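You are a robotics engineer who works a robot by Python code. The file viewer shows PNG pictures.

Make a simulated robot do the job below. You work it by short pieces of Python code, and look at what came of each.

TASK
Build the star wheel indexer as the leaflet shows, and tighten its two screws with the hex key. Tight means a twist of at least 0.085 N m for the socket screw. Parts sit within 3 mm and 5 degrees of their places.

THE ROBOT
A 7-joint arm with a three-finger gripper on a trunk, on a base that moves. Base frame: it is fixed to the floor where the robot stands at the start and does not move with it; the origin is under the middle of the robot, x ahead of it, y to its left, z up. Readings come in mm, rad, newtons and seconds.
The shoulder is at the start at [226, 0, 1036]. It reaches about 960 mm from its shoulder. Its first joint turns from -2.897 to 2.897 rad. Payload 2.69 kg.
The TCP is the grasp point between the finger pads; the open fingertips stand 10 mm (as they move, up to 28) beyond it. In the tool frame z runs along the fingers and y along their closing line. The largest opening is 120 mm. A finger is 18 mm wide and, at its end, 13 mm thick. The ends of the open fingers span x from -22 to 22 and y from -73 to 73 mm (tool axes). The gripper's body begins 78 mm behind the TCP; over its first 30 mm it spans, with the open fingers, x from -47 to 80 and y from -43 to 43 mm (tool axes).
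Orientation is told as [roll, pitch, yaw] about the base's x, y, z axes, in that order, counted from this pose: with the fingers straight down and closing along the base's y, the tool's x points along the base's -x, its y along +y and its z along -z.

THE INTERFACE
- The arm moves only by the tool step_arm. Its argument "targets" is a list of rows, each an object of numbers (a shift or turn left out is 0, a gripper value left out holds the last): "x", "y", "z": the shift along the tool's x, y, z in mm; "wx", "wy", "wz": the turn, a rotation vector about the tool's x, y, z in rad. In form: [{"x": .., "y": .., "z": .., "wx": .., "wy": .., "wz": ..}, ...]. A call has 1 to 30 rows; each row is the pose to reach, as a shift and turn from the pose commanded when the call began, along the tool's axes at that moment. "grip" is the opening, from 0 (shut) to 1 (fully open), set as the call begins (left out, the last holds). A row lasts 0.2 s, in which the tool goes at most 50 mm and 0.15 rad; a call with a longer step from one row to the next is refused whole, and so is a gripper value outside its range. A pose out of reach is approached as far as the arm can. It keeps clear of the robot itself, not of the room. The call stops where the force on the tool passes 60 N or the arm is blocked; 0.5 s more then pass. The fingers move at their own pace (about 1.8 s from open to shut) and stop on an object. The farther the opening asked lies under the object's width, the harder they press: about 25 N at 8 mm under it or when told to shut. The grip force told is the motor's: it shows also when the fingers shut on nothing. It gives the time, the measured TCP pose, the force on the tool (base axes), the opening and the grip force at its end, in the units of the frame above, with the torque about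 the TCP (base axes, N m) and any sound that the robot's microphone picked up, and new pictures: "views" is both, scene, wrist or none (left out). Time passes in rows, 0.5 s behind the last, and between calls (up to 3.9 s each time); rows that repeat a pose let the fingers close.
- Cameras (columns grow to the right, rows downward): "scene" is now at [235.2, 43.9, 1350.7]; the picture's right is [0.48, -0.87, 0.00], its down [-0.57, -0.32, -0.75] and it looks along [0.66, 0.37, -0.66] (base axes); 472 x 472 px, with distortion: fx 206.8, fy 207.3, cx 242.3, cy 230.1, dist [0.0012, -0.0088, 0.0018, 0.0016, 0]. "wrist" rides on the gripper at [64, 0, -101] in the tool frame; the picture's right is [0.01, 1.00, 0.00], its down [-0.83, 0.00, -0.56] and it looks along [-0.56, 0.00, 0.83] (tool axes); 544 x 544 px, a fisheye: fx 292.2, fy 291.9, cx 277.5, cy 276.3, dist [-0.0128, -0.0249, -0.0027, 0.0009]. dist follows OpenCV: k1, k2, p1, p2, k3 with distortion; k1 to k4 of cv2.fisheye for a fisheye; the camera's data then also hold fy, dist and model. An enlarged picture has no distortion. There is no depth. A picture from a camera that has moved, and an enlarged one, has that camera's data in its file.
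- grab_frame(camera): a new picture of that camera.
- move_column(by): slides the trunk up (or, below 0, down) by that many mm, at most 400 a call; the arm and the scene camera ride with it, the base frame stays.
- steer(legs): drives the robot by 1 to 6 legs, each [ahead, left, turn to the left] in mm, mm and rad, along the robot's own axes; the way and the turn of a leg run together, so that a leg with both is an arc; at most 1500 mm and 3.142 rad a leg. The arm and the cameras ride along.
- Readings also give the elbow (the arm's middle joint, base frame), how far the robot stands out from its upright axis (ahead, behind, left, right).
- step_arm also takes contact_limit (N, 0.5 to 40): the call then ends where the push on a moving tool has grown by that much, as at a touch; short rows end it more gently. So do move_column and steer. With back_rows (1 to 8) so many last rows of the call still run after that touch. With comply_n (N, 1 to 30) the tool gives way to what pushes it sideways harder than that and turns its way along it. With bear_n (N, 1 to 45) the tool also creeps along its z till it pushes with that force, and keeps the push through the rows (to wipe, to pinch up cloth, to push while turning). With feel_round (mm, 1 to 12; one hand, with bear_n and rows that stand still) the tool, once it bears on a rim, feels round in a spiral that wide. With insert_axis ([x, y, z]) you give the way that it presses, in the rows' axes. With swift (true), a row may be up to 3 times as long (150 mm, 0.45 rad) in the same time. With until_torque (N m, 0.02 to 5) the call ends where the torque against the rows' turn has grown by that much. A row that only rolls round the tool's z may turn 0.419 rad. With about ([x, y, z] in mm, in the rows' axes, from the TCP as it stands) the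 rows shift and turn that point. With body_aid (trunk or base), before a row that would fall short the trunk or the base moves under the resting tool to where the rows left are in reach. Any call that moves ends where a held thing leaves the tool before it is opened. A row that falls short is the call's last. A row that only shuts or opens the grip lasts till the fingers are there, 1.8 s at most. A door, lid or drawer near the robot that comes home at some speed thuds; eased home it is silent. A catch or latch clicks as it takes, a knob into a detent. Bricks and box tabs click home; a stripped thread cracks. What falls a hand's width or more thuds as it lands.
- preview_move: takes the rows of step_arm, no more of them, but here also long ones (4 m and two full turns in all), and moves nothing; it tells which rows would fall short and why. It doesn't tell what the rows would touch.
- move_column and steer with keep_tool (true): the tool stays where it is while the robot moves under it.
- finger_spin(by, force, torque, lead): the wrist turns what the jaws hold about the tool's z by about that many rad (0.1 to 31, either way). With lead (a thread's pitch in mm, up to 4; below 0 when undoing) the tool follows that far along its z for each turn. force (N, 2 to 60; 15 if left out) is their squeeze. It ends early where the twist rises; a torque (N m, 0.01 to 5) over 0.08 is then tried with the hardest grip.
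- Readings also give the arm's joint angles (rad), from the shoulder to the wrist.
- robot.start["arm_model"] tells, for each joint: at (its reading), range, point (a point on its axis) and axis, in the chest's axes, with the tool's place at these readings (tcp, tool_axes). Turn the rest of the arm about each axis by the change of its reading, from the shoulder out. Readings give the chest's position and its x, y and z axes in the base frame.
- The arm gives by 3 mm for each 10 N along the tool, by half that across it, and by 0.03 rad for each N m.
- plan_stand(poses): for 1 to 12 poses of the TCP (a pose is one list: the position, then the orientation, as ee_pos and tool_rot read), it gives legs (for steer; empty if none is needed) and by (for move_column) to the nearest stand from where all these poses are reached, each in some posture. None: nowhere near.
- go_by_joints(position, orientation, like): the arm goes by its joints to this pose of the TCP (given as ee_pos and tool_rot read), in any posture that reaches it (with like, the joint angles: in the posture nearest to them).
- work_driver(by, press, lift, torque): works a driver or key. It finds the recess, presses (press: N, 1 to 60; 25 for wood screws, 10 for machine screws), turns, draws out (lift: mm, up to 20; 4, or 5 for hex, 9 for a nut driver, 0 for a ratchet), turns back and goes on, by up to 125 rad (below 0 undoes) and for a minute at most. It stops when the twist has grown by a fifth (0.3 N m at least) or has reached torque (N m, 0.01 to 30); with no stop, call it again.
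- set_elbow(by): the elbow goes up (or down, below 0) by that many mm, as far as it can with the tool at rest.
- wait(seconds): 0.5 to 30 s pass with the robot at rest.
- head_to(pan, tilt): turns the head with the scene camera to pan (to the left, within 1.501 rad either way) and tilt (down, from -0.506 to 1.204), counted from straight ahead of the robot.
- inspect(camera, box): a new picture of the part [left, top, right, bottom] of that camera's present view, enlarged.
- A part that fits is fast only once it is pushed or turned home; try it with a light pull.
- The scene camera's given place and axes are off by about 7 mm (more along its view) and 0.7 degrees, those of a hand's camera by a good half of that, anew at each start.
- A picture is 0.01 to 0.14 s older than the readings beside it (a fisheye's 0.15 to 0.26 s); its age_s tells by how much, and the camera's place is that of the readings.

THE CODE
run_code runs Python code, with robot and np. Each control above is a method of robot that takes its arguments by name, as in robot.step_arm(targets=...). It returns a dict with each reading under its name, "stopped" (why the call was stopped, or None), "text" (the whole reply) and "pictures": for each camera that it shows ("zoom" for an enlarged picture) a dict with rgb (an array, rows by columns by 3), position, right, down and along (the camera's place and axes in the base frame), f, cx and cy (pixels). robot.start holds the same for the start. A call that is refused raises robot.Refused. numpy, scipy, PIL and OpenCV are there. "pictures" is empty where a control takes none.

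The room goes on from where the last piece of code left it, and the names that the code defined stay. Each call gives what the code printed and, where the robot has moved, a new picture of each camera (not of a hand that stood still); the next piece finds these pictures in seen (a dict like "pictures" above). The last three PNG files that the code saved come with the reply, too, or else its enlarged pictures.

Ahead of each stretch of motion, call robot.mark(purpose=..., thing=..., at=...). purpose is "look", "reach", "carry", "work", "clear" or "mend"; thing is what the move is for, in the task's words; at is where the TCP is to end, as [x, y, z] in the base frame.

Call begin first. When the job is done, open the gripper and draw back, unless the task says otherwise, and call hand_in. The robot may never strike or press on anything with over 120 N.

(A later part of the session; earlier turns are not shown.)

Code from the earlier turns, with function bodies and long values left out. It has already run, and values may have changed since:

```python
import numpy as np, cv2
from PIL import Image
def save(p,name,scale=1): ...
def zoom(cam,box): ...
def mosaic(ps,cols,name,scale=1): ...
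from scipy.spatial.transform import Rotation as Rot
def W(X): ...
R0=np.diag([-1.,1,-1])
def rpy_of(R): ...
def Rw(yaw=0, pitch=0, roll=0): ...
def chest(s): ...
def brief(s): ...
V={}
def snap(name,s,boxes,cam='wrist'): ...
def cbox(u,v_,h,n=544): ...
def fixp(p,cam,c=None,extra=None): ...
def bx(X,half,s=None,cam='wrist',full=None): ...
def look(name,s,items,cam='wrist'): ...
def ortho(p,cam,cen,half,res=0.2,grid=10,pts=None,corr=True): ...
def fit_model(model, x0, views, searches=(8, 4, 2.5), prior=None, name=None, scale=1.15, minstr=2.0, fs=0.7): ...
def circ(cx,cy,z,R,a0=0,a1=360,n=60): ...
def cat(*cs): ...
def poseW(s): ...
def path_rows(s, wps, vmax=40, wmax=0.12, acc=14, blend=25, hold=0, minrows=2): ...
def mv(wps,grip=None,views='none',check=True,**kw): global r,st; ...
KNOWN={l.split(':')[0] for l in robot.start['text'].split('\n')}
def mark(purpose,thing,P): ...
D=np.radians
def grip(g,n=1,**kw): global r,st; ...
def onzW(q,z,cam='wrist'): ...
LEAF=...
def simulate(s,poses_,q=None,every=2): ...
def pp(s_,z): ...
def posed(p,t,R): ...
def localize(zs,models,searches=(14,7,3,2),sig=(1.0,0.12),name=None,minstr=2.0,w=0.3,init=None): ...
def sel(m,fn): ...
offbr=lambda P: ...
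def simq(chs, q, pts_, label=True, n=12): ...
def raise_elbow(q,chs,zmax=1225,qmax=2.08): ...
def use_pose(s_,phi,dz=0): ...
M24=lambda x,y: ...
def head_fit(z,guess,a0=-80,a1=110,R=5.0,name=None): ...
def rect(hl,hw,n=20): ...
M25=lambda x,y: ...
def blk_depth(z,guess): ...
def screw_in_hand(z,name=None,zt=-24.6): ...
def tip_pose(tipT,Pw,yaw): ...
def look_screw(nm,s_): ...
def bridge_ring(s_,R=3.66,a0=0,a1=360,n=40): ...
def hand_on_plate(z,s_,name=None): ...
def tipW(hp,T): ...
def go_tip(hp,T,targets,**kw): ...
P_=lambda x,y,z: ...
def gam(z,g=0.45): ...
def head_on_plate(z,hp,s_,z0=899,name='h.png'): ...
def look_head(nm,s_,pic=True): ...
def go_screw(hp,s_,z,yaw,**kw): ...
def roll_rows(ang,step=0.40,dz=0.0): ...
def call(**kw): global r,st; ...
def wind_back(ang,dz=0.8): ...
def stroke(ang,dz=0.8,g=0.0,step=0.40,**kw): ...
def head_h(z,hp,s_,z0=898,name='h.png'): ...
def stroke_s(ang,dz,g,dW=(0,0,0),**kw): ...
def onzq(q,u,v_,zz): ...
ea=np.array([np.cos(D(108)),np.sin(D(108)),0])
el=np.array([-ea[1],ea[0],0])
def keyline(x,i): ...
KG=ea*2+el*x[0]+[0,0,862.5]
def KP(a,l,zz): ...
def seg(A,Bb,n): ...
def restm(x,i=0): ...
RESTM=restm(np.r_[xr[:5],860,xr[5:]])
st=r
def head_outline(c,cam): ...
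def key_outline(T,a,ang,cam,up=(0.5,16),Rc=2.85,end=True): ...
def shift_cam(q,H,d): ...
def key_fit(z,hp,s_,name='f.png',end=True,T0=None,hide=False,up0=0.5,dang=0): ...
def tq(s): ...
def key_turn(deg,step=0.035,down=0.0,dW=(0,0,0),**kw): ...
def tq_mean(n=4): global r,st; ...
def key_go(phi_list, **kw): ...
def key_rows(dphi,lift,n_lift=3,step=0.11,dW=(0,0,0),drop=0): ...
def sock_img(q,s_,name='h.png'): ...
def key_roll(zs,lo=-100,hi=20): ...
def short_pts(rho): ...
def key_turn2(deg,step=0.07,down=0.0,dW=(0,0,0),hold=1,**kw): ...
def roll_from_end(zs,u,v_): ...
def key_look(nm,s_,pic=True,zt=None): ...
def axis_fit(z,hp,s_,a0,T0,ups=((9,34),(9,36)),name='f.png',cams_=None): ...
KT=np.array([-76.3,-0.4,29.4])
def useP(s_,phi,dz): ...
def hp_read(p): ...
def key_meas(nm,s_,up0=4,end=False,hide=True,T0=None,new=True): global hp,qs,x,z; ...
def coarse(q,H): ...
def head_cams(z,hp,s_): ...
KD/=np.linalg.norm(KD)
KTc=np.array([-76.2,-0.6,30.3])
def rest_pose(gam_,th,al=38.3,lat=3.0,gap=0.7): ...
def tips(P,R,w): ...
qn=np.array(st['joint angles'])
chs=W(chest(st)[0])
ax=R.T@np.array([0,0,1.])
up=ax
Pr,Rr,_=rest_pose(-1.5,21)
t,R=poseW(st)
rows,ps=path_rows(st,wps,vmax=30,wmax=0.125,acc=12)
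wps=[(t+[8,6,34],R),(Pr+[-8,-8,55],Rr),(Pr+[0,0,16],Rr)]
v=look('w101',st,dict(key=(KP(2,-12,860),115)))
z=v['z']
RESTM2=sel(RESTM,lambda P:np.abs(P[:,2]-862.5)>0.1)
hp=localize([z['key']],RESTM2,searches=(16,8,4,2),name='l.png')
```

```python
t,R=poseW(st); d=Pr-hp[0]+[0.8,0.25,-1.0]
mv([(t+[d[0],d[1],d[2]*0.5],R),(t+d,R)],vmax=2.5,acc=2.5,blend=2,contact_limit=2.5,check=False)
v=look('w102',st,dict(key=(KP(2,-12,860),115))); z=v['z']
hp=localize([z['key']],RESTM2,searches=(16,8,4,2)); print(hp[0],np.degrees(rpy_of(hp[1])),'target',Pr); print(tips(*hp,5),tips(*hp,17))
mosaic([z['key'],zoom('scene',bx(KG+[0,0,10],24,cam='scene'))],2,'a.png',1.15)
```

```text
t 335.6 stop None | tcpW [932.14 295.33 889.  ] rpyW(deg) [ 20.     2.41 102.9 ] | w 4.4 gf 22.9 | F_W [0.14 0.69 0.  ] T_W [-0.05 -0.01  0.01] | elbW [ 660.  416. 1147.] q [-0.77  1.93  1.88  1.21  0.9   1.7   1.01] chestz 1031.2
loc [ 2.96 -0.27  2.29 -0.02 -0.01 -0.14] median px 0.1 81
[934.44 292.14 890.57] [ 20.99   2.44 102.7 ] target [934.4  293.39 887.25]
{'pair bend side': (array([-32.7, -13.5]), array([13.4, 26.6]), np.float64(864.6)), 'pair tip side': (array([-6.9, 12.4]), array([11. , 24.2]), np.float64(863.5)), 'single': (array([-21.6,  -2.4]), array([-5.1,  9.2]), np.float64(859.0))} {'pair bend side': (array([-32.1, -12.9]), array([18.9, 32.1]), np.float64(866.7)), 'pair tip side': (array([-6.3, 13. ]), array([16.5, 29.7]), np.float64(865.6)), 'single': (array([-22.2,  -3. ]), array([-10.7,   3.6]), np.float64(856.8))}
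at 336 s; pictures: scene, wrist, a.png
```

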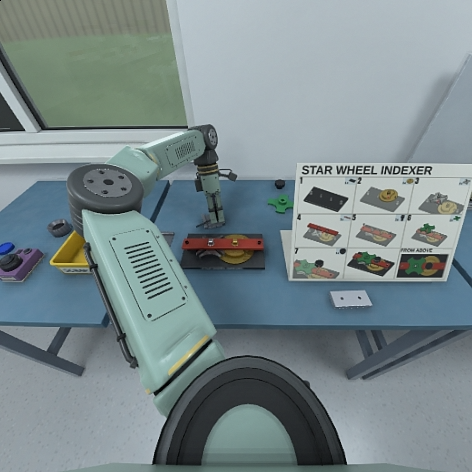

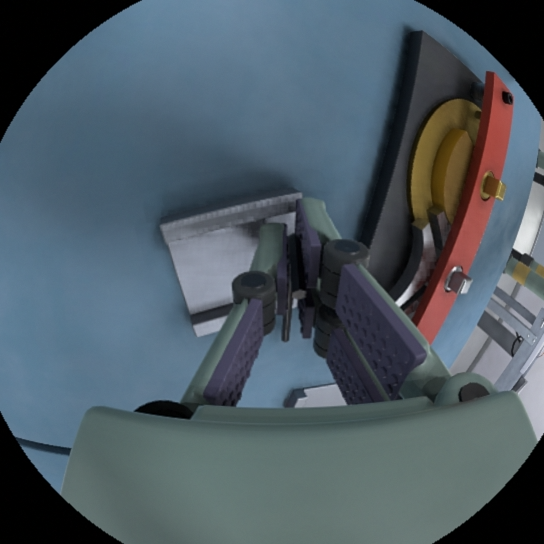

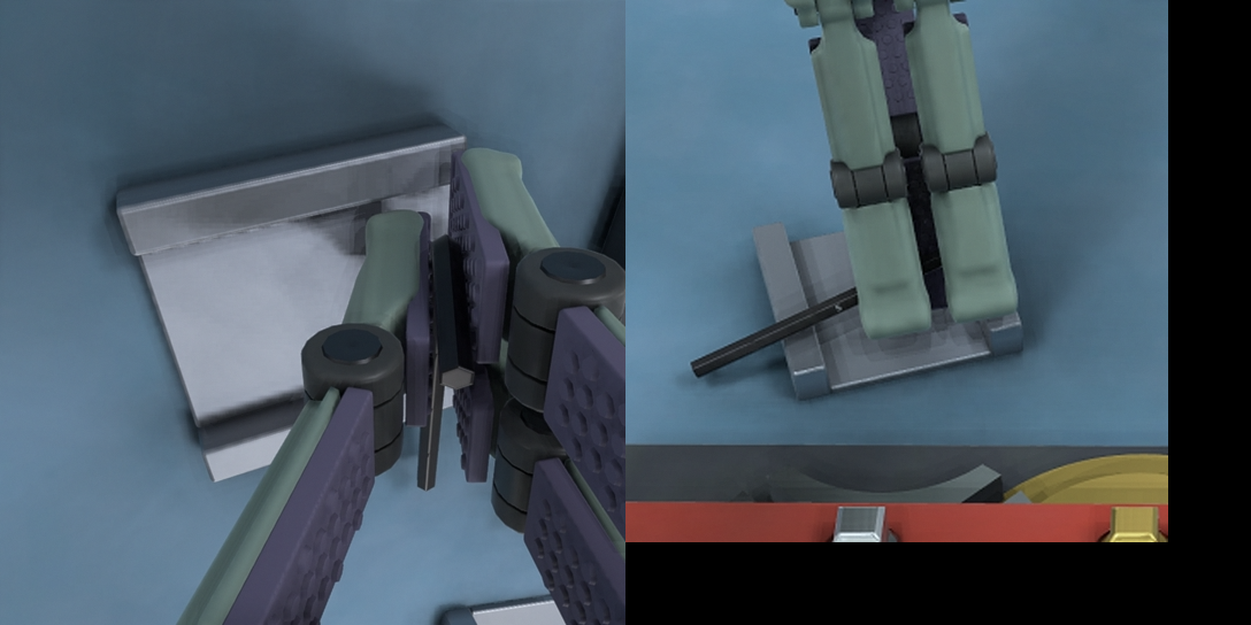

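```python
t,R=poseW(st)
mv([(t+[-0.3,1.2,-1.5],R),(t+[-0.3,1.2,-4.0],R)],vmax=1.3,acc=2,blend=0.5,contact_limit=2.0,check=False)
v=look('w103',st,dict(key=(KP(2,-12,860),115))); z=v['z']
hp=localize([z['key']],RESTM2,searches=(16,8,4,2)); print(hp[0],'target',Pr); tp=tips(*hp,17); print(tp)
if hp[0][2]<Pr[2]+2.0 and tp['single'][0][0]>-22.3:
    mark('clear','hex key',Pr+[0,0,60]); grip(0.15,n=3)
v=look('w104',st,dict(key=(KP(2,-12,860),115))); z=v['z']
mosaic([z['key'],zoom('scene',bx(KG+[0,0,10],24,cam='scene'))],2,'a.png',1.15)
```

```text
t 337.1 stop stopped in row 5: the force on the tool changed by as much as was asked; the commanded pose now lies on the row's line, as far along as the tool got | tcpW [930.68 294.71 887.7 ] rpyW(deg) [ 20.     2.41 102.9 ] | w 4.4 gf 23.3 | F_W [0.86 0.23 0.3 ] T_W [0.03 0.01 0.  ] | elbW [ 661.  414. 1149.] q [-0.77  1.93  1.88  1.22  0.9   1.69  1.  ] chestz 1031.3
  >> ["stopped in row 5: the force on the tool changed by as much as was asked; the commanded pose now lies on the row's line, as far along as the tool got"]
loc [ 1.05 -1.43  1.38  0.04  0.02 -0.14] median px 0.27 83
[933.31 292.65 888.97] target [934.4  293.39 887.25]
{'pair bend side': (array([-31.2, -12. ]), array([19.8, 33. ]), np.float64(865.1)), 'pair tip side': (array([-5.4, 13.8]), array([17.4, 30.6]), np.float64(864.0)), 'single': (array([-21.3,  -2.1]), array([-9.8,  4.5]), np.float64(855.3))}
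t 338.1 stop None | tcpW [930.68 294.71 887.6 ] rpyW(deg) [ 20.     2.41 102.9 ] | w 18.1 gf 0.1 | F_W [-0.4  -0.43 -0.9 ] T_W [-0.01  0.01 -0.03] | elbW [ 660.  414. 1147.] q [-0.77  1.93  1.88  1.22  0.9   1.69  1.  ] chestz 1031.3
at 338 s; pictures: scene, wrist, a.png
```

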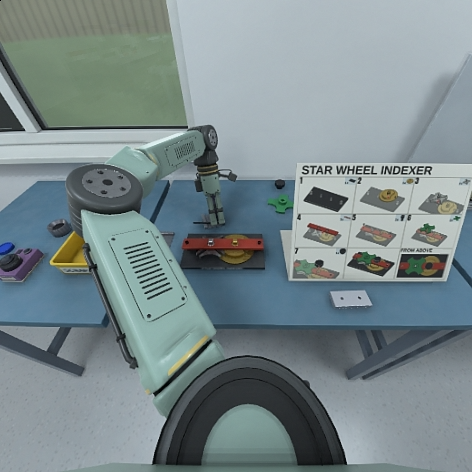

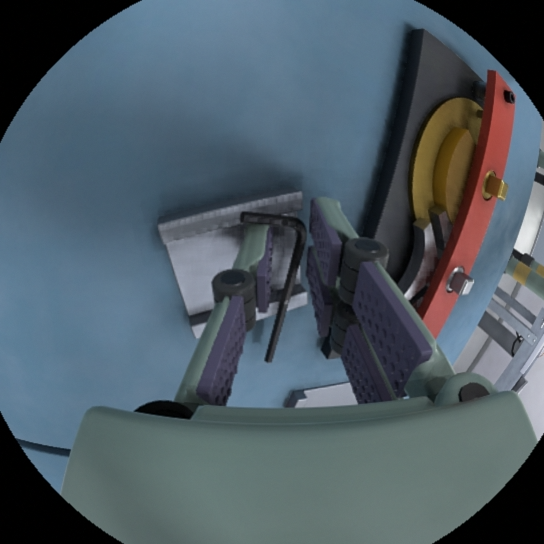

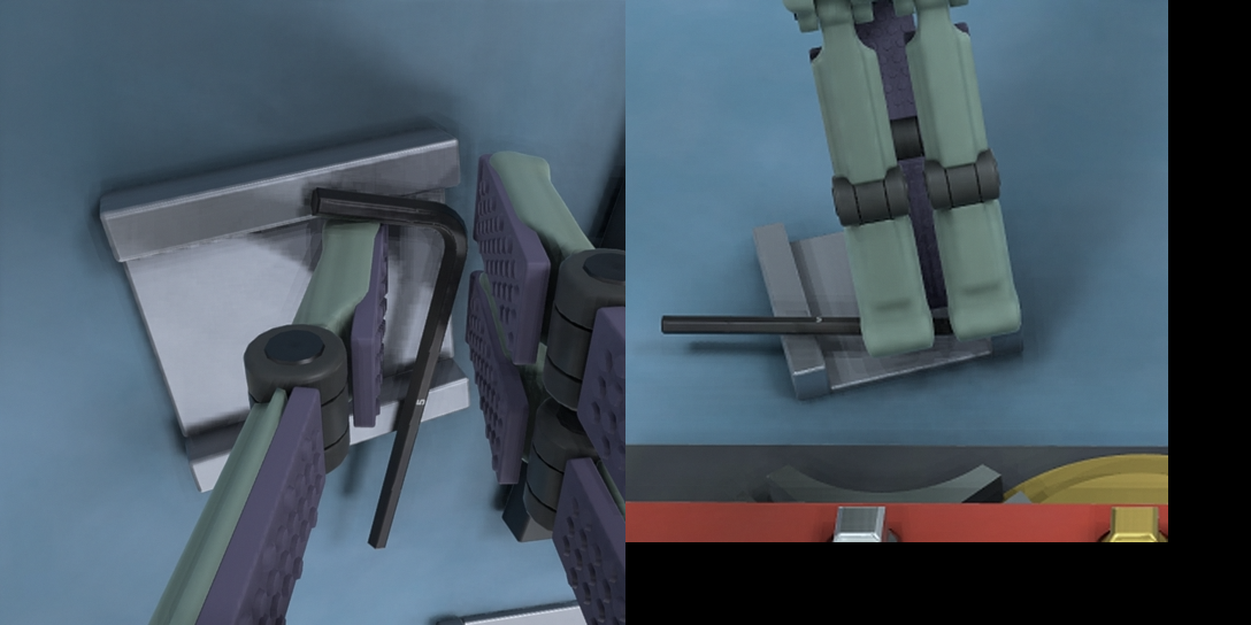

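```python
hp=localize([z['key']],RESTM2,searches=(16,8,4,2))
im=ortho(posed(gam(z['key'],0.8),*hp),'wrist',np.array([935,318,862.5]),60,0.13,corr=False); Image.fromarray(im).save('o.png')
qs_=zoom('scene',bx(KG+[0,0,0],24,cam='scene')); im=ortho(gam(qs_,0.8),'scene',np.array([935,318,862.5]),60,0.2); Image.fromarray(im).save('o2.png')
```

```text
loc [ 1.01 -0.81 -0.49  0.18  0.07 -0.16] median px 0.24 87
at 338 s; pictures: o.png, o2.png
```

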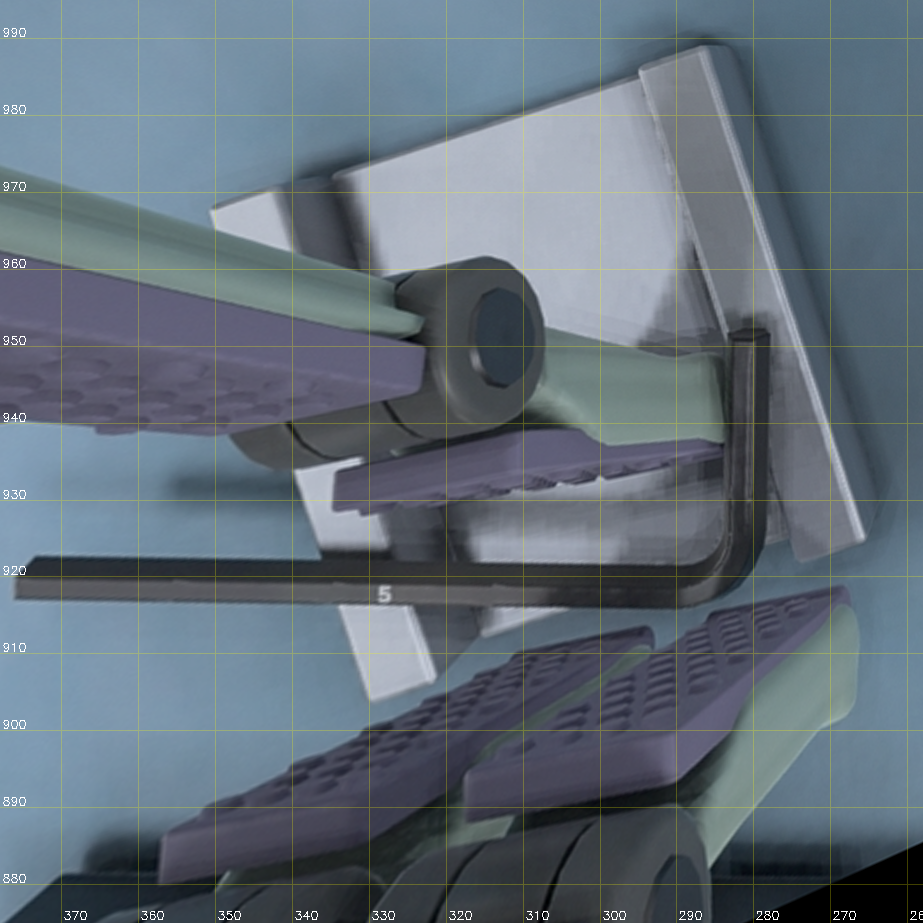

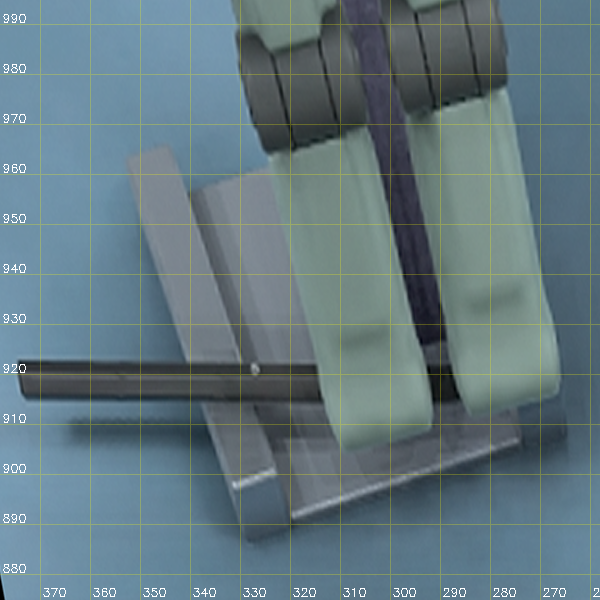

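```python
t,R=poseW(st); R2=Rw(D(103))
mv([(t+ea*3.5-R[:,2]*3,R),(t+ea*3.5-R[:,2]*18,R),(t+ea*2-R[:,2]*18+[0,0,32],R2)],vmax=16,acc=6,blend=4,hold=1,check=False)
v=look('w105',st,dict(key=(KP(10,-5,860),110))); z=v['z']
hp=localize([z['key']],RESTM2,searches=(16,8,4,2))
mosaic([z['key'],zoom('scene',bx(KG+[0,0,0],20,cam='scene'))],2,'a.png',1.15)
im=ortho(posed(gam(z['key'],0.8),*hp),'wrist',np.array([935,320,862.5]),62,0.15,corr=False); Image.fromarray(im).save('o.png')
```

```text
t 340.0 stop None | tcpW [936.39 300.57 937.1 ] rpyW(deg) [  0.    -0.06 103.02] | w 18.1 gf 0.1 | F_W [ 0.35 -0.28  0.9 ] T_W [ 0.01  0.03 -0.03] | elbW [ 610.  456. 1168.] q [-0.97  1.96  1.61  1.52  1.18  1.55  0.81] chestz 1031.0
loc [ 1.33  0.58  0.9   0.03 -0.03 -0.24] median px 0.17 86
at 340 s; pictures: scene, wrist, a.png, o.png
```

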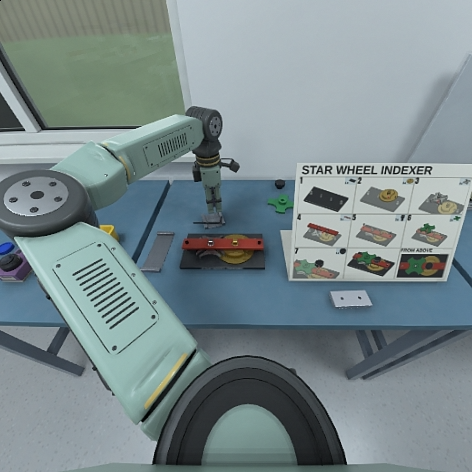

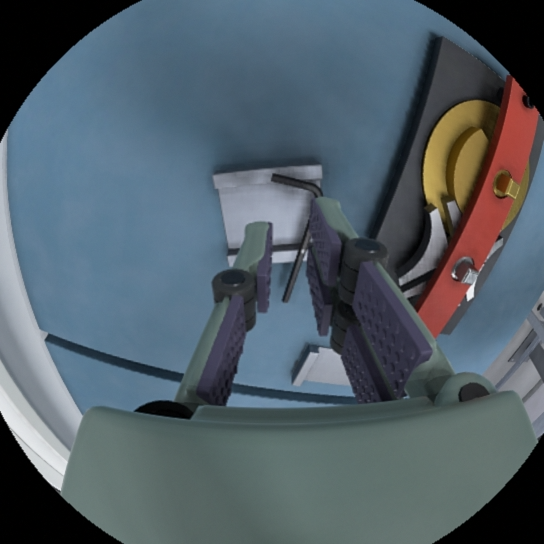

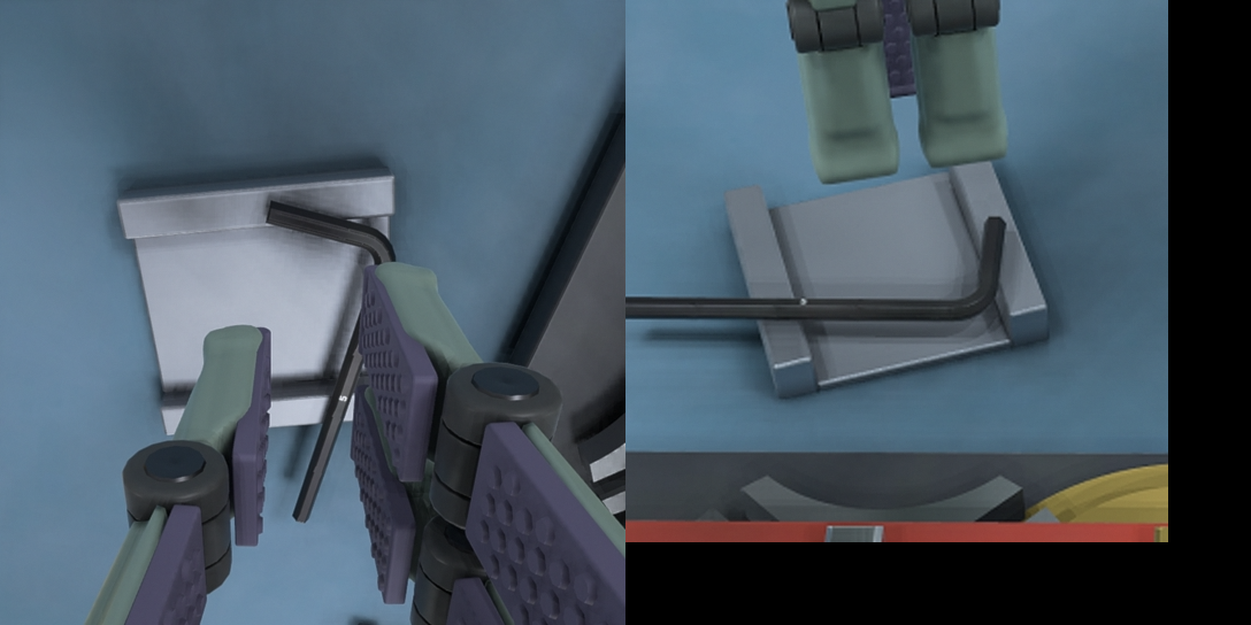

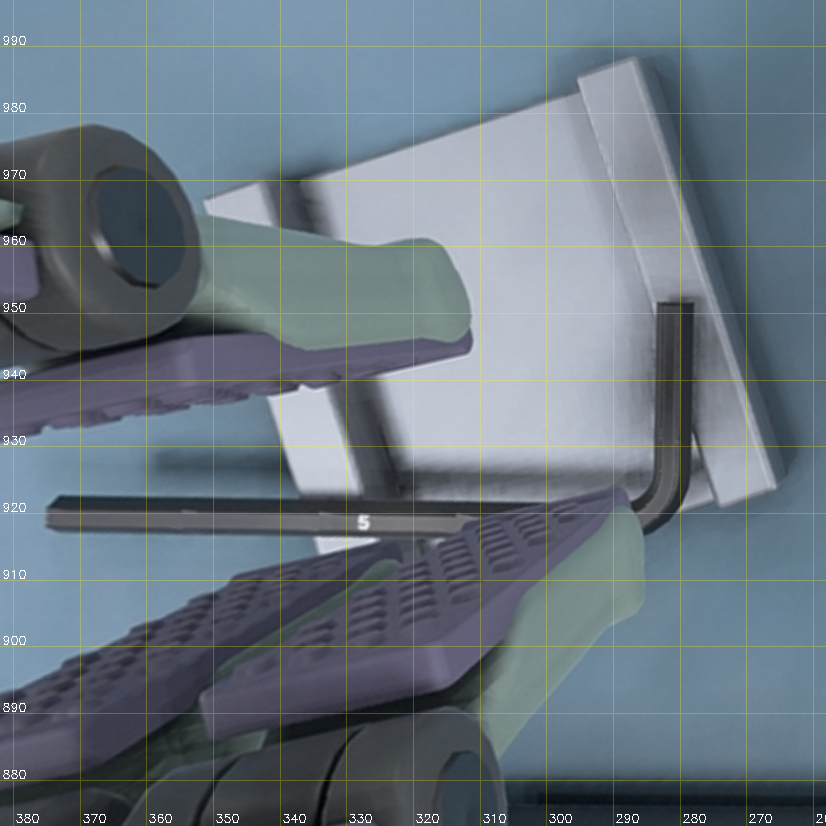

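```python
zs=[zoom('scene',[292,244,346,284]),zoom('scene',[344,244,400,284]),zoom('scene',[396,244,452,284]),zoom('scene',[398,210,458,250])]
mosaic(zs,2,'a.png',1.4)
sd=zoom('scene',bx(np.array([1034,56,860.]),18,cam='scene')); sk=zoom('scene',bx(np.array([1146,53,868.]),14,cam='scene')); V['sdk']=dict(z=dict(d=sd,k=sk))
mosaic([gam(sd,0.8),gam(sk,0.6)],2,'b.png',1.3)
```

```text
at 340 s; pictures: a.png, b.png
```

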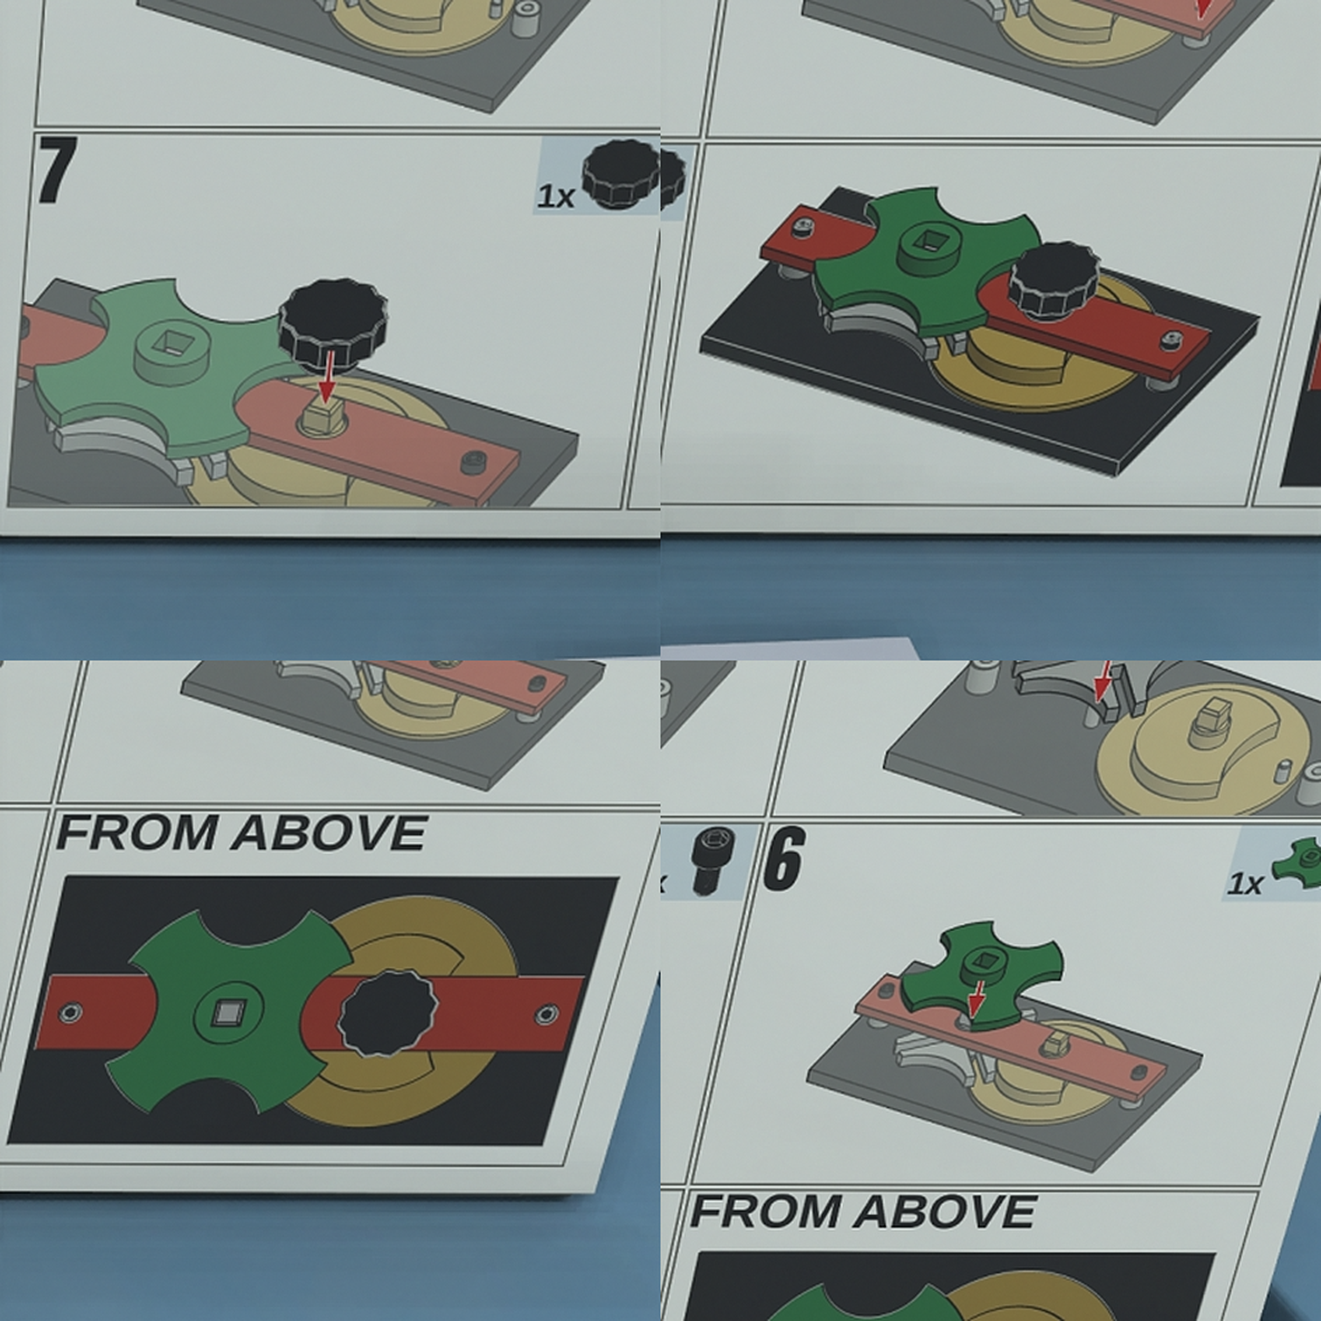

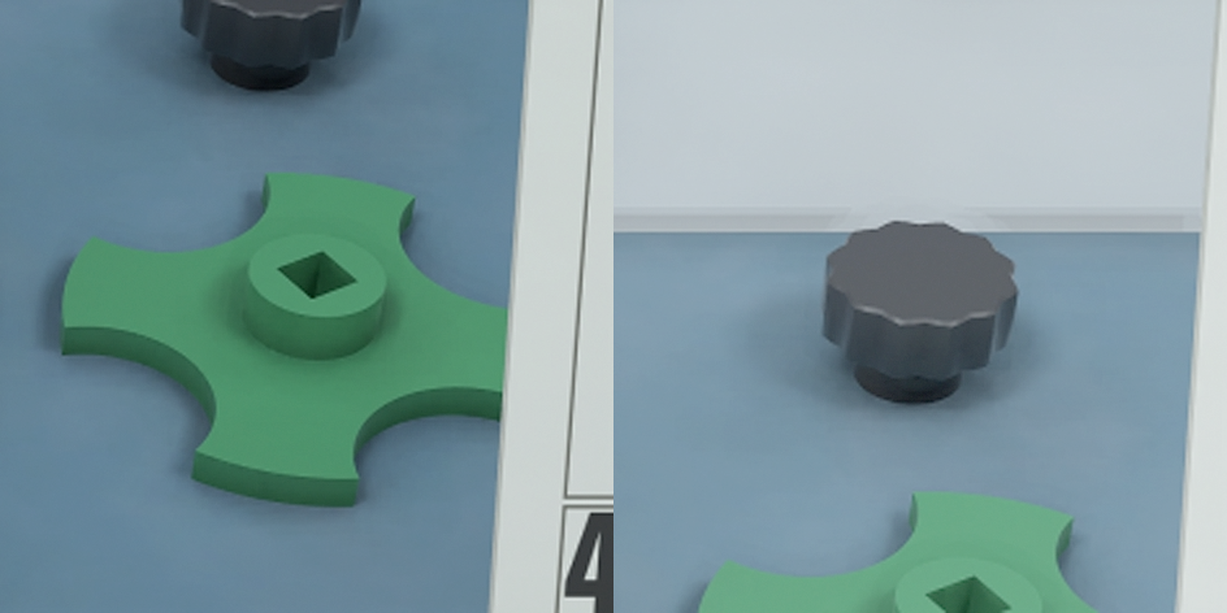

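```python
im1=ortho(gam(sd,0.8),'scene',np.array([1034,56,857.]),62,0.2); im2=ortho(gam(sd,0.8),'scene',np.array([1034,56,868.]),22,0.071,grid=5)
Image.fromarray(np.hstack([im1,cv2.resize(im2,im1.shape[:2])])).save('o.png')
im3=ortho(gam(sk,0.6),'scene',np.array([1146,53,875.5]),30,0.1,grid=5); Image.fromarray(im3).save('o2.png')
for zz in (850,): print('table back edge',onzW((sk,(1100-614)/1.3,232/1.3),zz,'scene'),onzW((sk,(650-614)/1.3,232/1.3),zz,'scene'))
print(np.array(st['robot x, y, heading']), W(np.r_[st['robot x, y, heading'][:2],0]), st['stands out'])
print(LEAF.min(0),LEAF.max(0))
```

```text
table back edge [1207.17   -1.77  850.  ] [1207.4   106.88  850.  ]
[122.9  230.8    0.21] [167.31 200.95   0.  ] [819.0, 306.0, 331.0, 306.0]
[ 699. -338.  850.] [ 880.   81. 1113.]
at 340 s; pictures: o.png, o2.png
```

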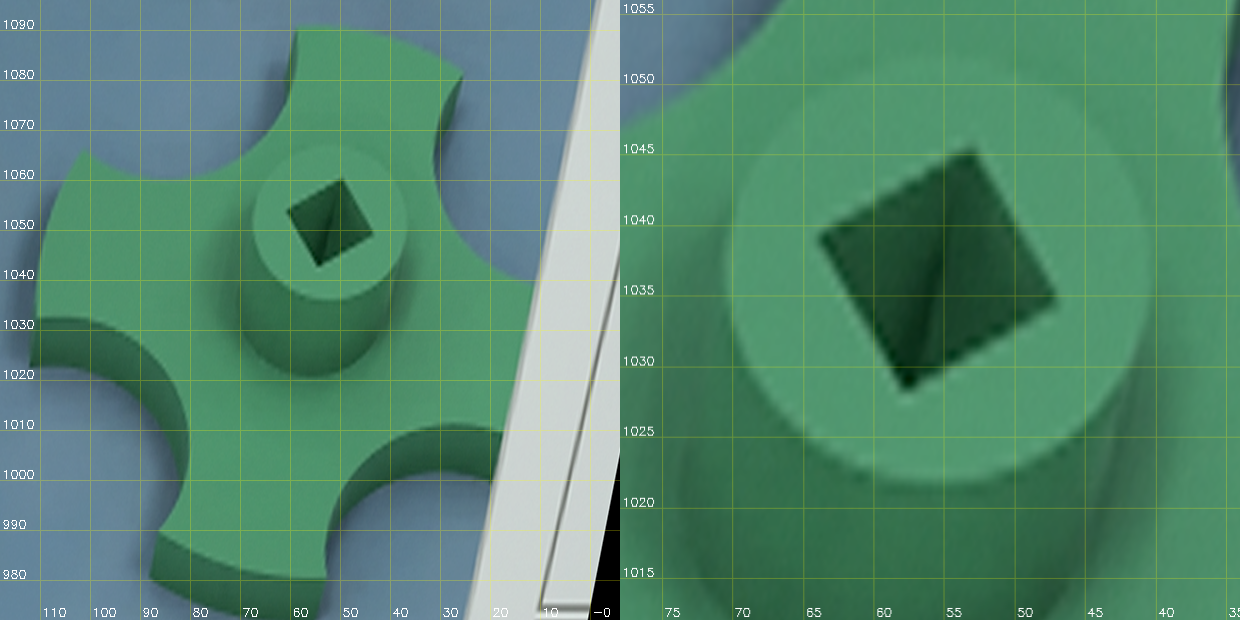

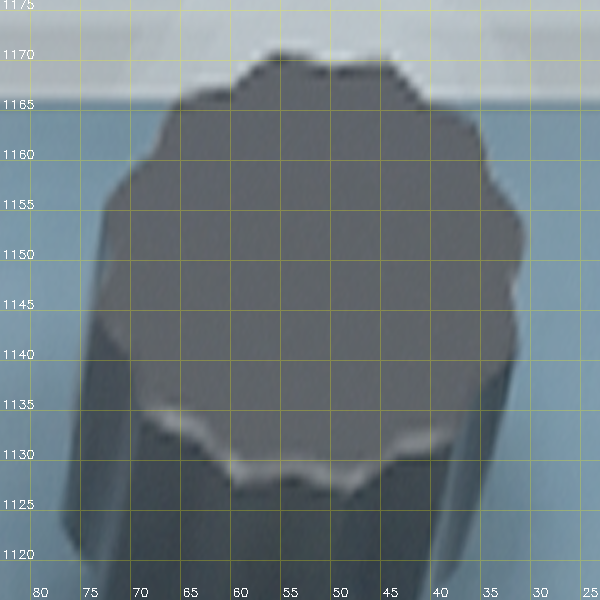

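```python
t,R=poseW(st); qn=np.array(st['joint angles']); chs=W(chest(st)[0])
DC=np.array([1036.7,55.5,868.]); KC=np.array([1149,52,875.5])
def lean(yaw,l,az=0): # hand's top leans back by l deg from direction az
    return Rot.from_rotvec(D(l)*np.array([np.sin(D(az)),-np.cos(D(az)),0])).as_matrix()@Rw(D(yaw))
print(lean(0,10)[:,2])
for du,y1,yk,lk in ((115,90,0,0),(115,90,0,8),(115,60,0,8)):
    c2=chs+[du,0,0]; print(du,y1,yk,lk)
    q=simq(c2,qn,[('hovD',DC+[0,0,70],Rw(D(y1))),('pickD',DC+[0,0,20],Rw(D(y1))),('upD',DC+[-10,15,75],Rw(D(y1))),('hovS',pp(35,950),Rw(D(y1-30.7))),('placeD',pp(35,928),Rw(D(y1-30.7))),
        ('up',pp(35,965)+[30,0,0],Rw(D(y1-30.7))),('via',np.array([1020,150,960.]),lean(yk+20,lk/2)),('hovK',KC+[0,0,60],lean(yk,lk)),('pickK',KC+[0,0,15],lean(yk,lk)),('via',np.array([1000,170,960.]),lean(yk,lk)),('hovS',pp(-35,960),lean(yk-10,lk)),('placeK',pp(-35,930),lean(yk-10,lk))])
```

```text
[ 0.17  0.   -0.98]
115 90 0 0
  hovD     [-0.53  1.98  1.62  1.54  1.16  1.54  0.58] elb [ 812.  339. 1172.] wr [1037.   56. 1173.] leaf [247 154 184] err 0.0 q6min 1.53
  pickD    [-0.53  1.92  1.68  1.58  1.22  1.46  0.56] elb [ 819.  343. 1150.] wr [1037.   56. 1123.] leaf [243 145 184] err 0.0 q6min 1.46
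  upD      [-0.59  1.99  1.6   1.59  1.15  1.53  0.58] elb [ 802.  354. 1177.] wr [1027.   71. 1178.] leaf [244 145 174] err 0.0 q6min 1.47
  hovS     [-1.56  1.85  1.18  2.33  1.1   1.65  1.26] elb [ 545.  544. 1141.] wr [ 806.  298. 1185.] leaf [268 136 117] err 0.0 q6min 1.52
  placeD   [-1.56  1.82  1.23  2.36  1.16  1.62  1.25] elb [ 546.  547. 1132.] wr [ 806.  298. 1163.] leaf [282 227 216] err 0.0 q6min 1.62
  up       [-1.49  1.87  1.2   2.23  1.1   1.67  1.29] elb [ 570.  537. 1150.] wr [ 836.  298. 1200.] leaf [282 227 216] err 0.0 q6min 1.62
  via      [-0.77  1.86  1.41  1.65  1.26  1.7   1.87] elb [ 780.  414. 1140.] wr [1020.  150. 1195.] leaf [273 180 159] err 0.0 q6min 1.66
  hovK     [-0.26  1.8   1.55  0.95  1.4   1.72  2.43] elb [ 856.  256. 1112.] wr [1149.   52. 1171.] leaf [170 163 188] err 0.0 q6min 1.7
  pickK    [-0.28  1.74  1.58  1.01  1.43  1.66  2.41] elb [ 859.  266. 1091.] wr [1149.   52. 1126.] leaf [171 163 297] err 0.0 q6min 1.66
  via      [-0.84  1.84  1.37  1.73  1.27  1.71  2.2 ] elb [ 763.  436. 1134.] wr [1000.  170. 1195.] leaf [191 183 172] err 0.0 q6min 1.66
  hovS     [-1.32  1.77  1.1   2.36  1.09  1.74  2.19] elb [ 627.  532. 1118.] wr [ 806.  228. 1195.] leaf [280 151 127] err 0.0 q6min 1.71
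  placeK   [-1.32  1.73  1.18  2.4   1.17  1.71  2.18] elb [ 627.  536. 1103.] wr [ 806.  228. 1165.] leaf [282 162 146] err 0.0 q6min 1.71
115 90 0 8
  hovD     [-0.53  1.98  1.62  1.54  1.16  1.54  0.58] elb [ 812.  339. 1172.] wr [1037.   56. 1173.] leaf [247 154 184] err 0.0 q6min 1.53
  pickD    [-0.53  1.92  1.68  1.58  1.22  1.46  0.56] elb [ 819.  343. 1150.] wr [1037.   56. 1123.] leaf [243 145 184] err 0.0 q6min 1.46
  upD      [-0.59  1.99  1.6   1.59  1.15  1.53  0.58] elb [ 802.  354. 1177.] wr [1027.   71. 1178.] leaf [244 145 174] err 0.0 q6min 1.47
  hovS     [-1.56  1.85  1.18  2.33  1.1   1.65  1.26] elb [ 545.  544. 1141.] wr [ 806.  298. 1185.] leaf [268 136 117] err 0.0 q6min 1.52
  placeD   [-1.56  1.82  1.23  2.36  1.16  1.62  1.25] elb [ 546.  547. 1132.] wr [ 806.  298. 1163.] leaf [282 227 216] err 0.0 q6min 1.62
  up       [-1.49  1.87  1.2   2.23  1.1   1.67  1.29] elb [ 570.  537. 1150.] wr [ 836.  298. 1200.] leaf [282 227 216] err 0.0 q6min 1.62
  via      [-0.8   1.87  1.4   1.72  1.31  1.65  1.84] elb [ 772.  423. 1142.] wr [1004.  150. 1195.] leaf [276 172 153] err 0.0 q6min 1.64
  hovK     [-0.35  1.81  1.54  1.16  1.47  1.6   2.33] elb [ 848.  289. 1117.] wr [1116.   52. 1169.] leaf [198 176 177] err 0.0 q6min 1.6
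  pickK    [-0.37  1.75  1.58  1.21  1.5   1.54  2.3 ] elb [ 851.  296. 1096.] wr [1116.   52. 1124.] leaf [198 176 264] err 0.0 q6min 1.54
  via      [-0.91  1.86  1.36  1.86  1.35  1.61  2.15] elb [ 746.  451. 1140.] wr [ 967.  170. 1193.] leaf [212 166 153] err 0.0 q6min 1.54
  hovS     [-1.38  1.77  1.06  2.45  1.17  1.67  2.17] elb [ 603.  539. 1121.] wr [ 773.  228. 1193.] leaf [282 142 121] err 0.0 q6min 1.61
  placeK   [-1.39  1.74  1.14  2.49  1.25  1.63  2.16] elb [ 603.  542. 1107.] wr [ 773.  228. 1163.] leaf [282 174 146] err 0.0 q6min 1.63
115 60 0 8
  hovD     [-0.53  1.93  1.58  1.54  1.21  1.58  1.09] elb [ 816.  342. 1158.] wr [1037.   56. 1173.] leaf [244 154 184] err 0.0 q6min 1.55
  pickD    [-0.53  1.87  1.63  1.58  1.27  1.51  1.06] elb [ 822.  347. 1136.] wr [1037.   56. 1123.] leaf [241 146 184] err 0.0 q6min 1.51
  upD      [-0.59  1.94  1.56  1.59  1.2   1.58  1.09] elb [ 807.  357. 1163.] wr [1027.   71. 1178.] leaf [243 146 174] err 0.0 q6min 1.51
  hovS     [-1.53  1.78  1.16  2.33  1.13  1.71  1.76] elb [ 554.  549. 1121.] wr [ 806.  298. 1185.] leaf [266 136 117] err 0.0 q6min 1.57
  placeD   [-1.54  1.76  1.21  2.36  1.18  1.68  1.75] elb [ 554.  551. 1111.] wr [ 806.  298. 1163.] leaf [282 227 216] err 0.0 q6min 1.68
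  up       [-1.46  1.81  1.17  2.23  1.13  1.72  1.78] elb [ 578.  542. 1131.] wr [ 836.  298. 1200.] leaf [282 227 216] err 0.0 q6min 1.68
  via      [-0.8   1.88  1.41  1.72  1.3   1.63  1.84] elb [ 771.  422. 1146.] wr [1004.  150. 1195.] leaf [276 173 154] err 0.0 q6min 1.63
  hovK     [-0.35  1.82  1.55  1.16  1.46  1.59  2.33] elb [ 848.  289. 1119.] wr [1116.   52. 1169.] leaf [198 176 177] err 0.0 q6min 1.59
  pickK    [-0.37  1.76  1.59  1.21  1.49  1.53  2.3 ] elb [ 851.  296. 1098.] wr [1116.   52. 1124.] leaf [199 176 264] err 0.0 q6min 1.53
  via      [-0.91  1.87  1.36  1.86  1.34  1.6   2.16] elb [ 745.  451. 1143.] wr [ 967.  170. 1193.] leaf [212 166 153] err 0.0 q6min 1.54
  hovS     [-1.39  1.79  1.06  2.45  1.17  1.65  2.18] elb [ 601.  538. 1125.] wr [ 773.  228. 1193.] leaf [282 142 121] err 0.0 q6min 1.6
  placeK   [-1.4   1.76  1.14  2.49  1.25  1.62  2.17] elb [ 601.  542. 1111.] wr [ 773.  228. 1163.] leaf [282 174 146] err 0.0 q6min 1.62
at 340 s; pictures: none, as the robot has not moved
```

```python
mark('reach','green dial',DC+[0,0,20])
r=robot.steer(legs=[[100,0,0]]); st=r; brief(r); print(W(np.r_[r['robot x, y, heading'][:2],0]), r['robot x, y, heading'][2], [l for l in r['text'].split('\n') if l.split(':')[0] not in KNOWN])
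sp=zoom('scene',bx(pp(0,880),62,cam='scene')); sd=zoom('scene',bx(np.array([1036,56,860.]),20,cam='scene')); sk=zoom('scene',bx(np.array([1149,52,868.]),14,cam='scene')); V['sdk2']=dict(z=dict(p=sp,d=sd,k=sk))
mosaic([sp,gam(sd,0.8)],2,'a.png',1.3)
```

```text
t 341.4 stop None | tcpW [1040.42  298.35  936.8 ] rpyW(deg) [  0.17   0.06 102.85] | w 18.1 gf 0.2 | F_W [0.63 0.58 0.7 ] T_W [-0.02  0.04  0.  ] | elbW [ 714.  456. 1166.] q [-0.97  1.96  1.61  1.52  1.18  1.55  0.81] chestz 1030.6
[270.28 202.01   0.  ] 0.208 []
at 341 s; pictures: scene, wrist, a.png
```

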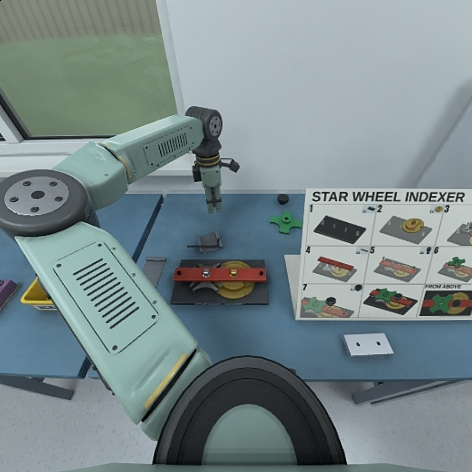

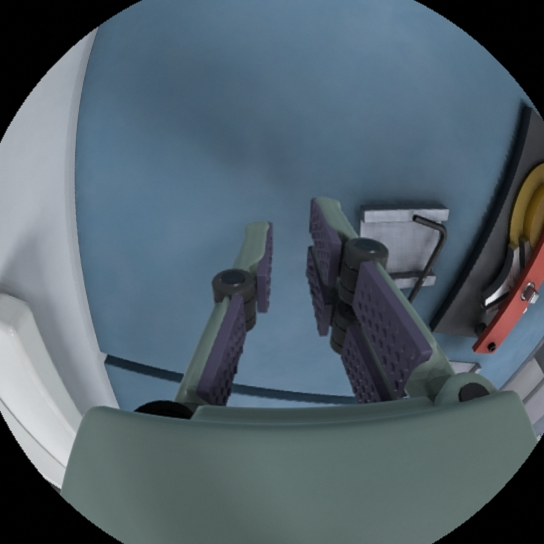

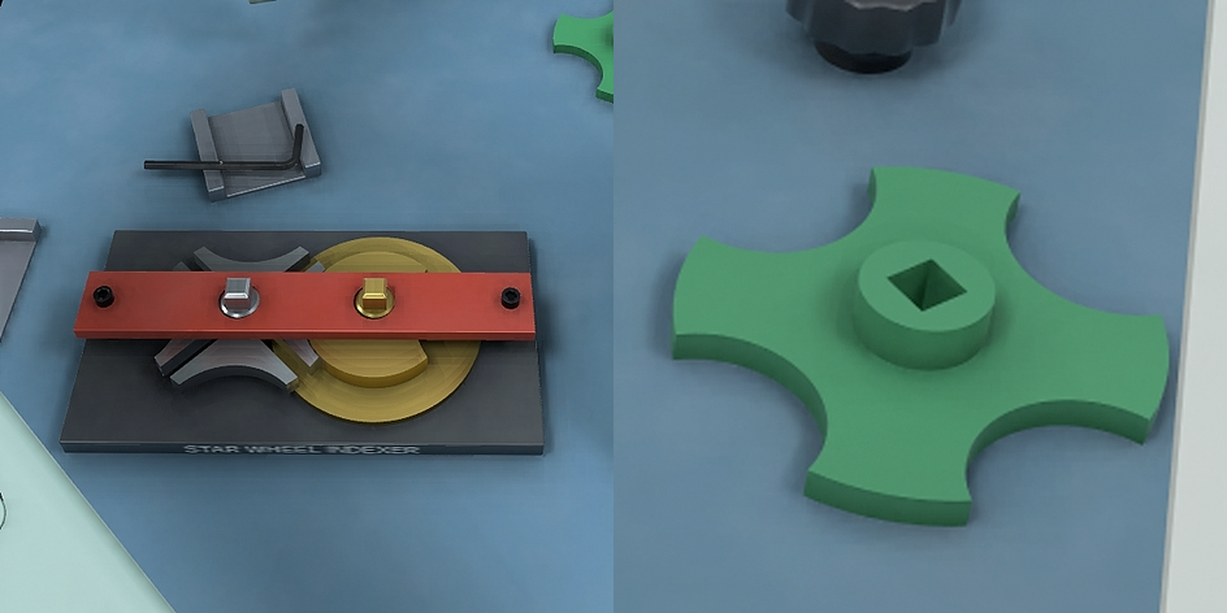

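```python
q_=fixp(sd,'scene'); cs=[onzW((sd,(u-614)/1.3,v_/1.3),868,'scene') for u,v_ in ((931,259),(885,278),(923,311),(968,291))]; print(np.round(cs,1),np.mean(cs,0))
DC=np.r_[(np.mean(cs,0)[:2]+DC[:2])/2,868.]
t,R=poseW(st); YD=75
mv([(DC+[0,25,70],Rw(D(YD))),(DC+[0,0,55],Rw(D(YD)))],grip=0.38,hold=1)
v=look('w106',st,dict(dial=(DC-[0,0,8],135),hub=(DC,45))); z=v['z']
mosaic([z['dial'],z['hub']],2,'a.png',1.15)
```

```text
[[1044.6   53.3  868. ]
 [1038.3   64.6  868. ]
 [1027.4   57.7  868. ]
 [1033.9   46.7  868. ]] [1036.05   55.58  868.  ]
t 343.7 stop None | tcpW [1034.99   56.08  923.8 ] rpyW(deg) [ 0.23 -0.4  75.  ] | w 45.8 gf 0.0 | F_W [-0.   -0.51 -0.1 ] T_W [0.02 0.02 0.01] | elbW [ 815.  338. 1144.] q [-0.51  1.89  1.58  1.51  1.25  1.59  0.84] chestz 1031.1
at 344 s; pictures: scene, wrist, a.png
```

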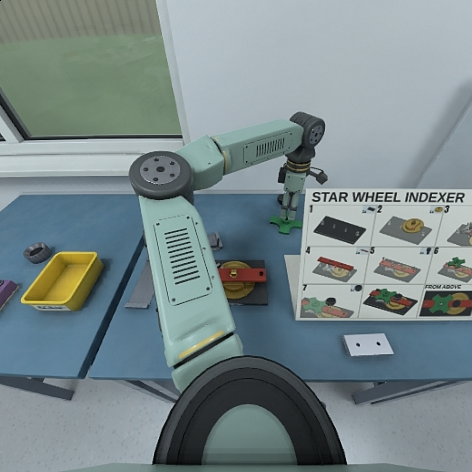

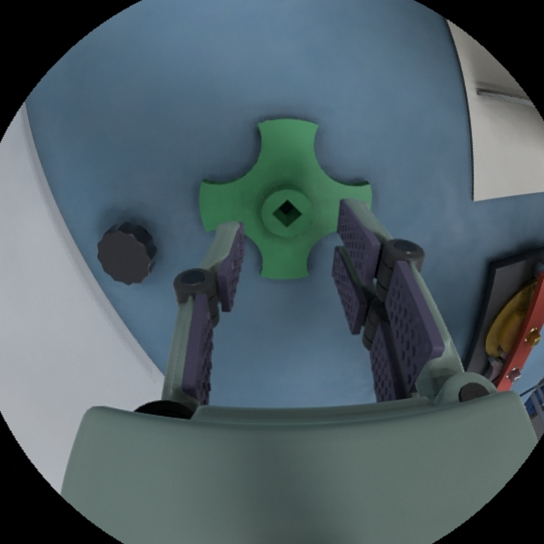

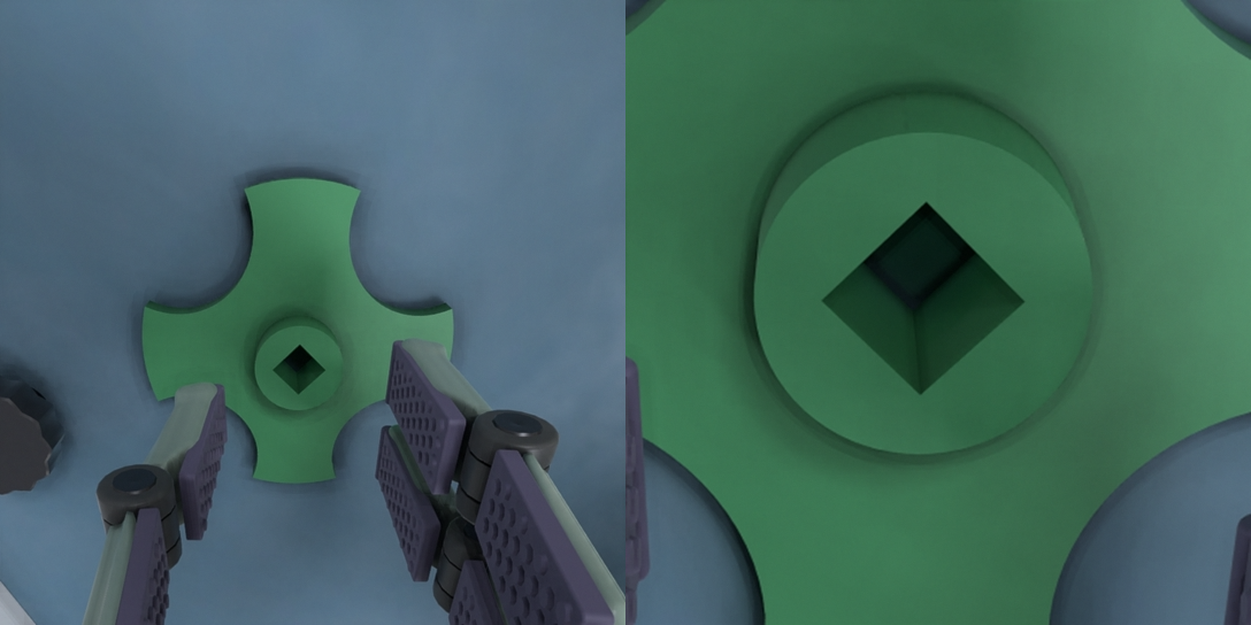

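```python
v=look('w106',st,dict(knob=(KC-[0,0,8],45))); v=snap('w106',st,dict(wall=cbox(95,290,90))); z=v['z']
hp=hp_read(z['dial'])
def sq(cx,cy,zz,a,ang,n=10,sides=range(4)):
    out=[]
    for k in sides:
        e=np.array([np.cos(ang+k*np.pi/2),np.sin(ang+k*np.pi/2),0]); f=np.array([-e[1],e[0],0]); c=np.array([cx,cy,zz])+e*a/2
        out.append(seg(c-f*a*0.45,c+f*a*0.45,n))
    return cat(*out)
def arms(cx,cy,zz,Ro,ang,ks=range(4),hw=15):
    return cat(*[circ(cx,cy,zz,Ro,np.degrees(ang)+45+90*k-hw,np.degrees(ang)+45+90*k+hw,12) for k in ks])
qd,qh=posed(z['dial'],*hp),posed(z['hub'],*hp); qs1=fixp(sd,'scene')
def dm(x,i):
    cx,cy,ang,zh,zd,Rh,a,Ro=x[:8]
    if i==0: return cat(arms(cx,cy,zd,Ro,ang,ks=(0,2,3)),sq(cx,cy,zh,a,ang,4))
    if i==1: return cat(sq(cx,cy,zh,a,ang),circ(cx,cy,zh,Rh,0,360,50),circ(cx,cy,zd,Rh,215,295,12))
    cx+=x[8]; cy+=x[9]
    return cat(sq(cx,cy,zh,a,ang,6),circ(cx,cy,zh,Rh,80,260,24),circ(cx,cy,zd,Rh,120,220,14),arms(cx,cy,zd,Ro,ang),arms(cx,cy,850,Ro,ang,ks=(1,)))
xd=fit_model(dm,[DC[0],DC[1],D(30.5),868,857,15,12.3,55,0,0],[qd,qh,qs1],searches=(16,8,4,2.5),name='f.png',prior=lambda x:np.array([x[8],x[9]])*4,minstr=1.0); print(np.degrees(xd[2]))
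print('hub top in toolview',(np.array([xd[0],xd[1],xd[3]])-hp[0])@hp[1]@R0.T)
mosaic([gam(z['knob'],0.6),z['wall']],2,'b.png',1.1)
```

```text
fit [1036.08   55.49    0.52  862.41  850.24   15.46   13.17   55.9     6.3
   -1.76] median err px 0.25 n 268
29.903380994240532
hub top in toolview [ -0.2   -1.07 -61.01]
at 344 s; pictures: f.png, b.png
```

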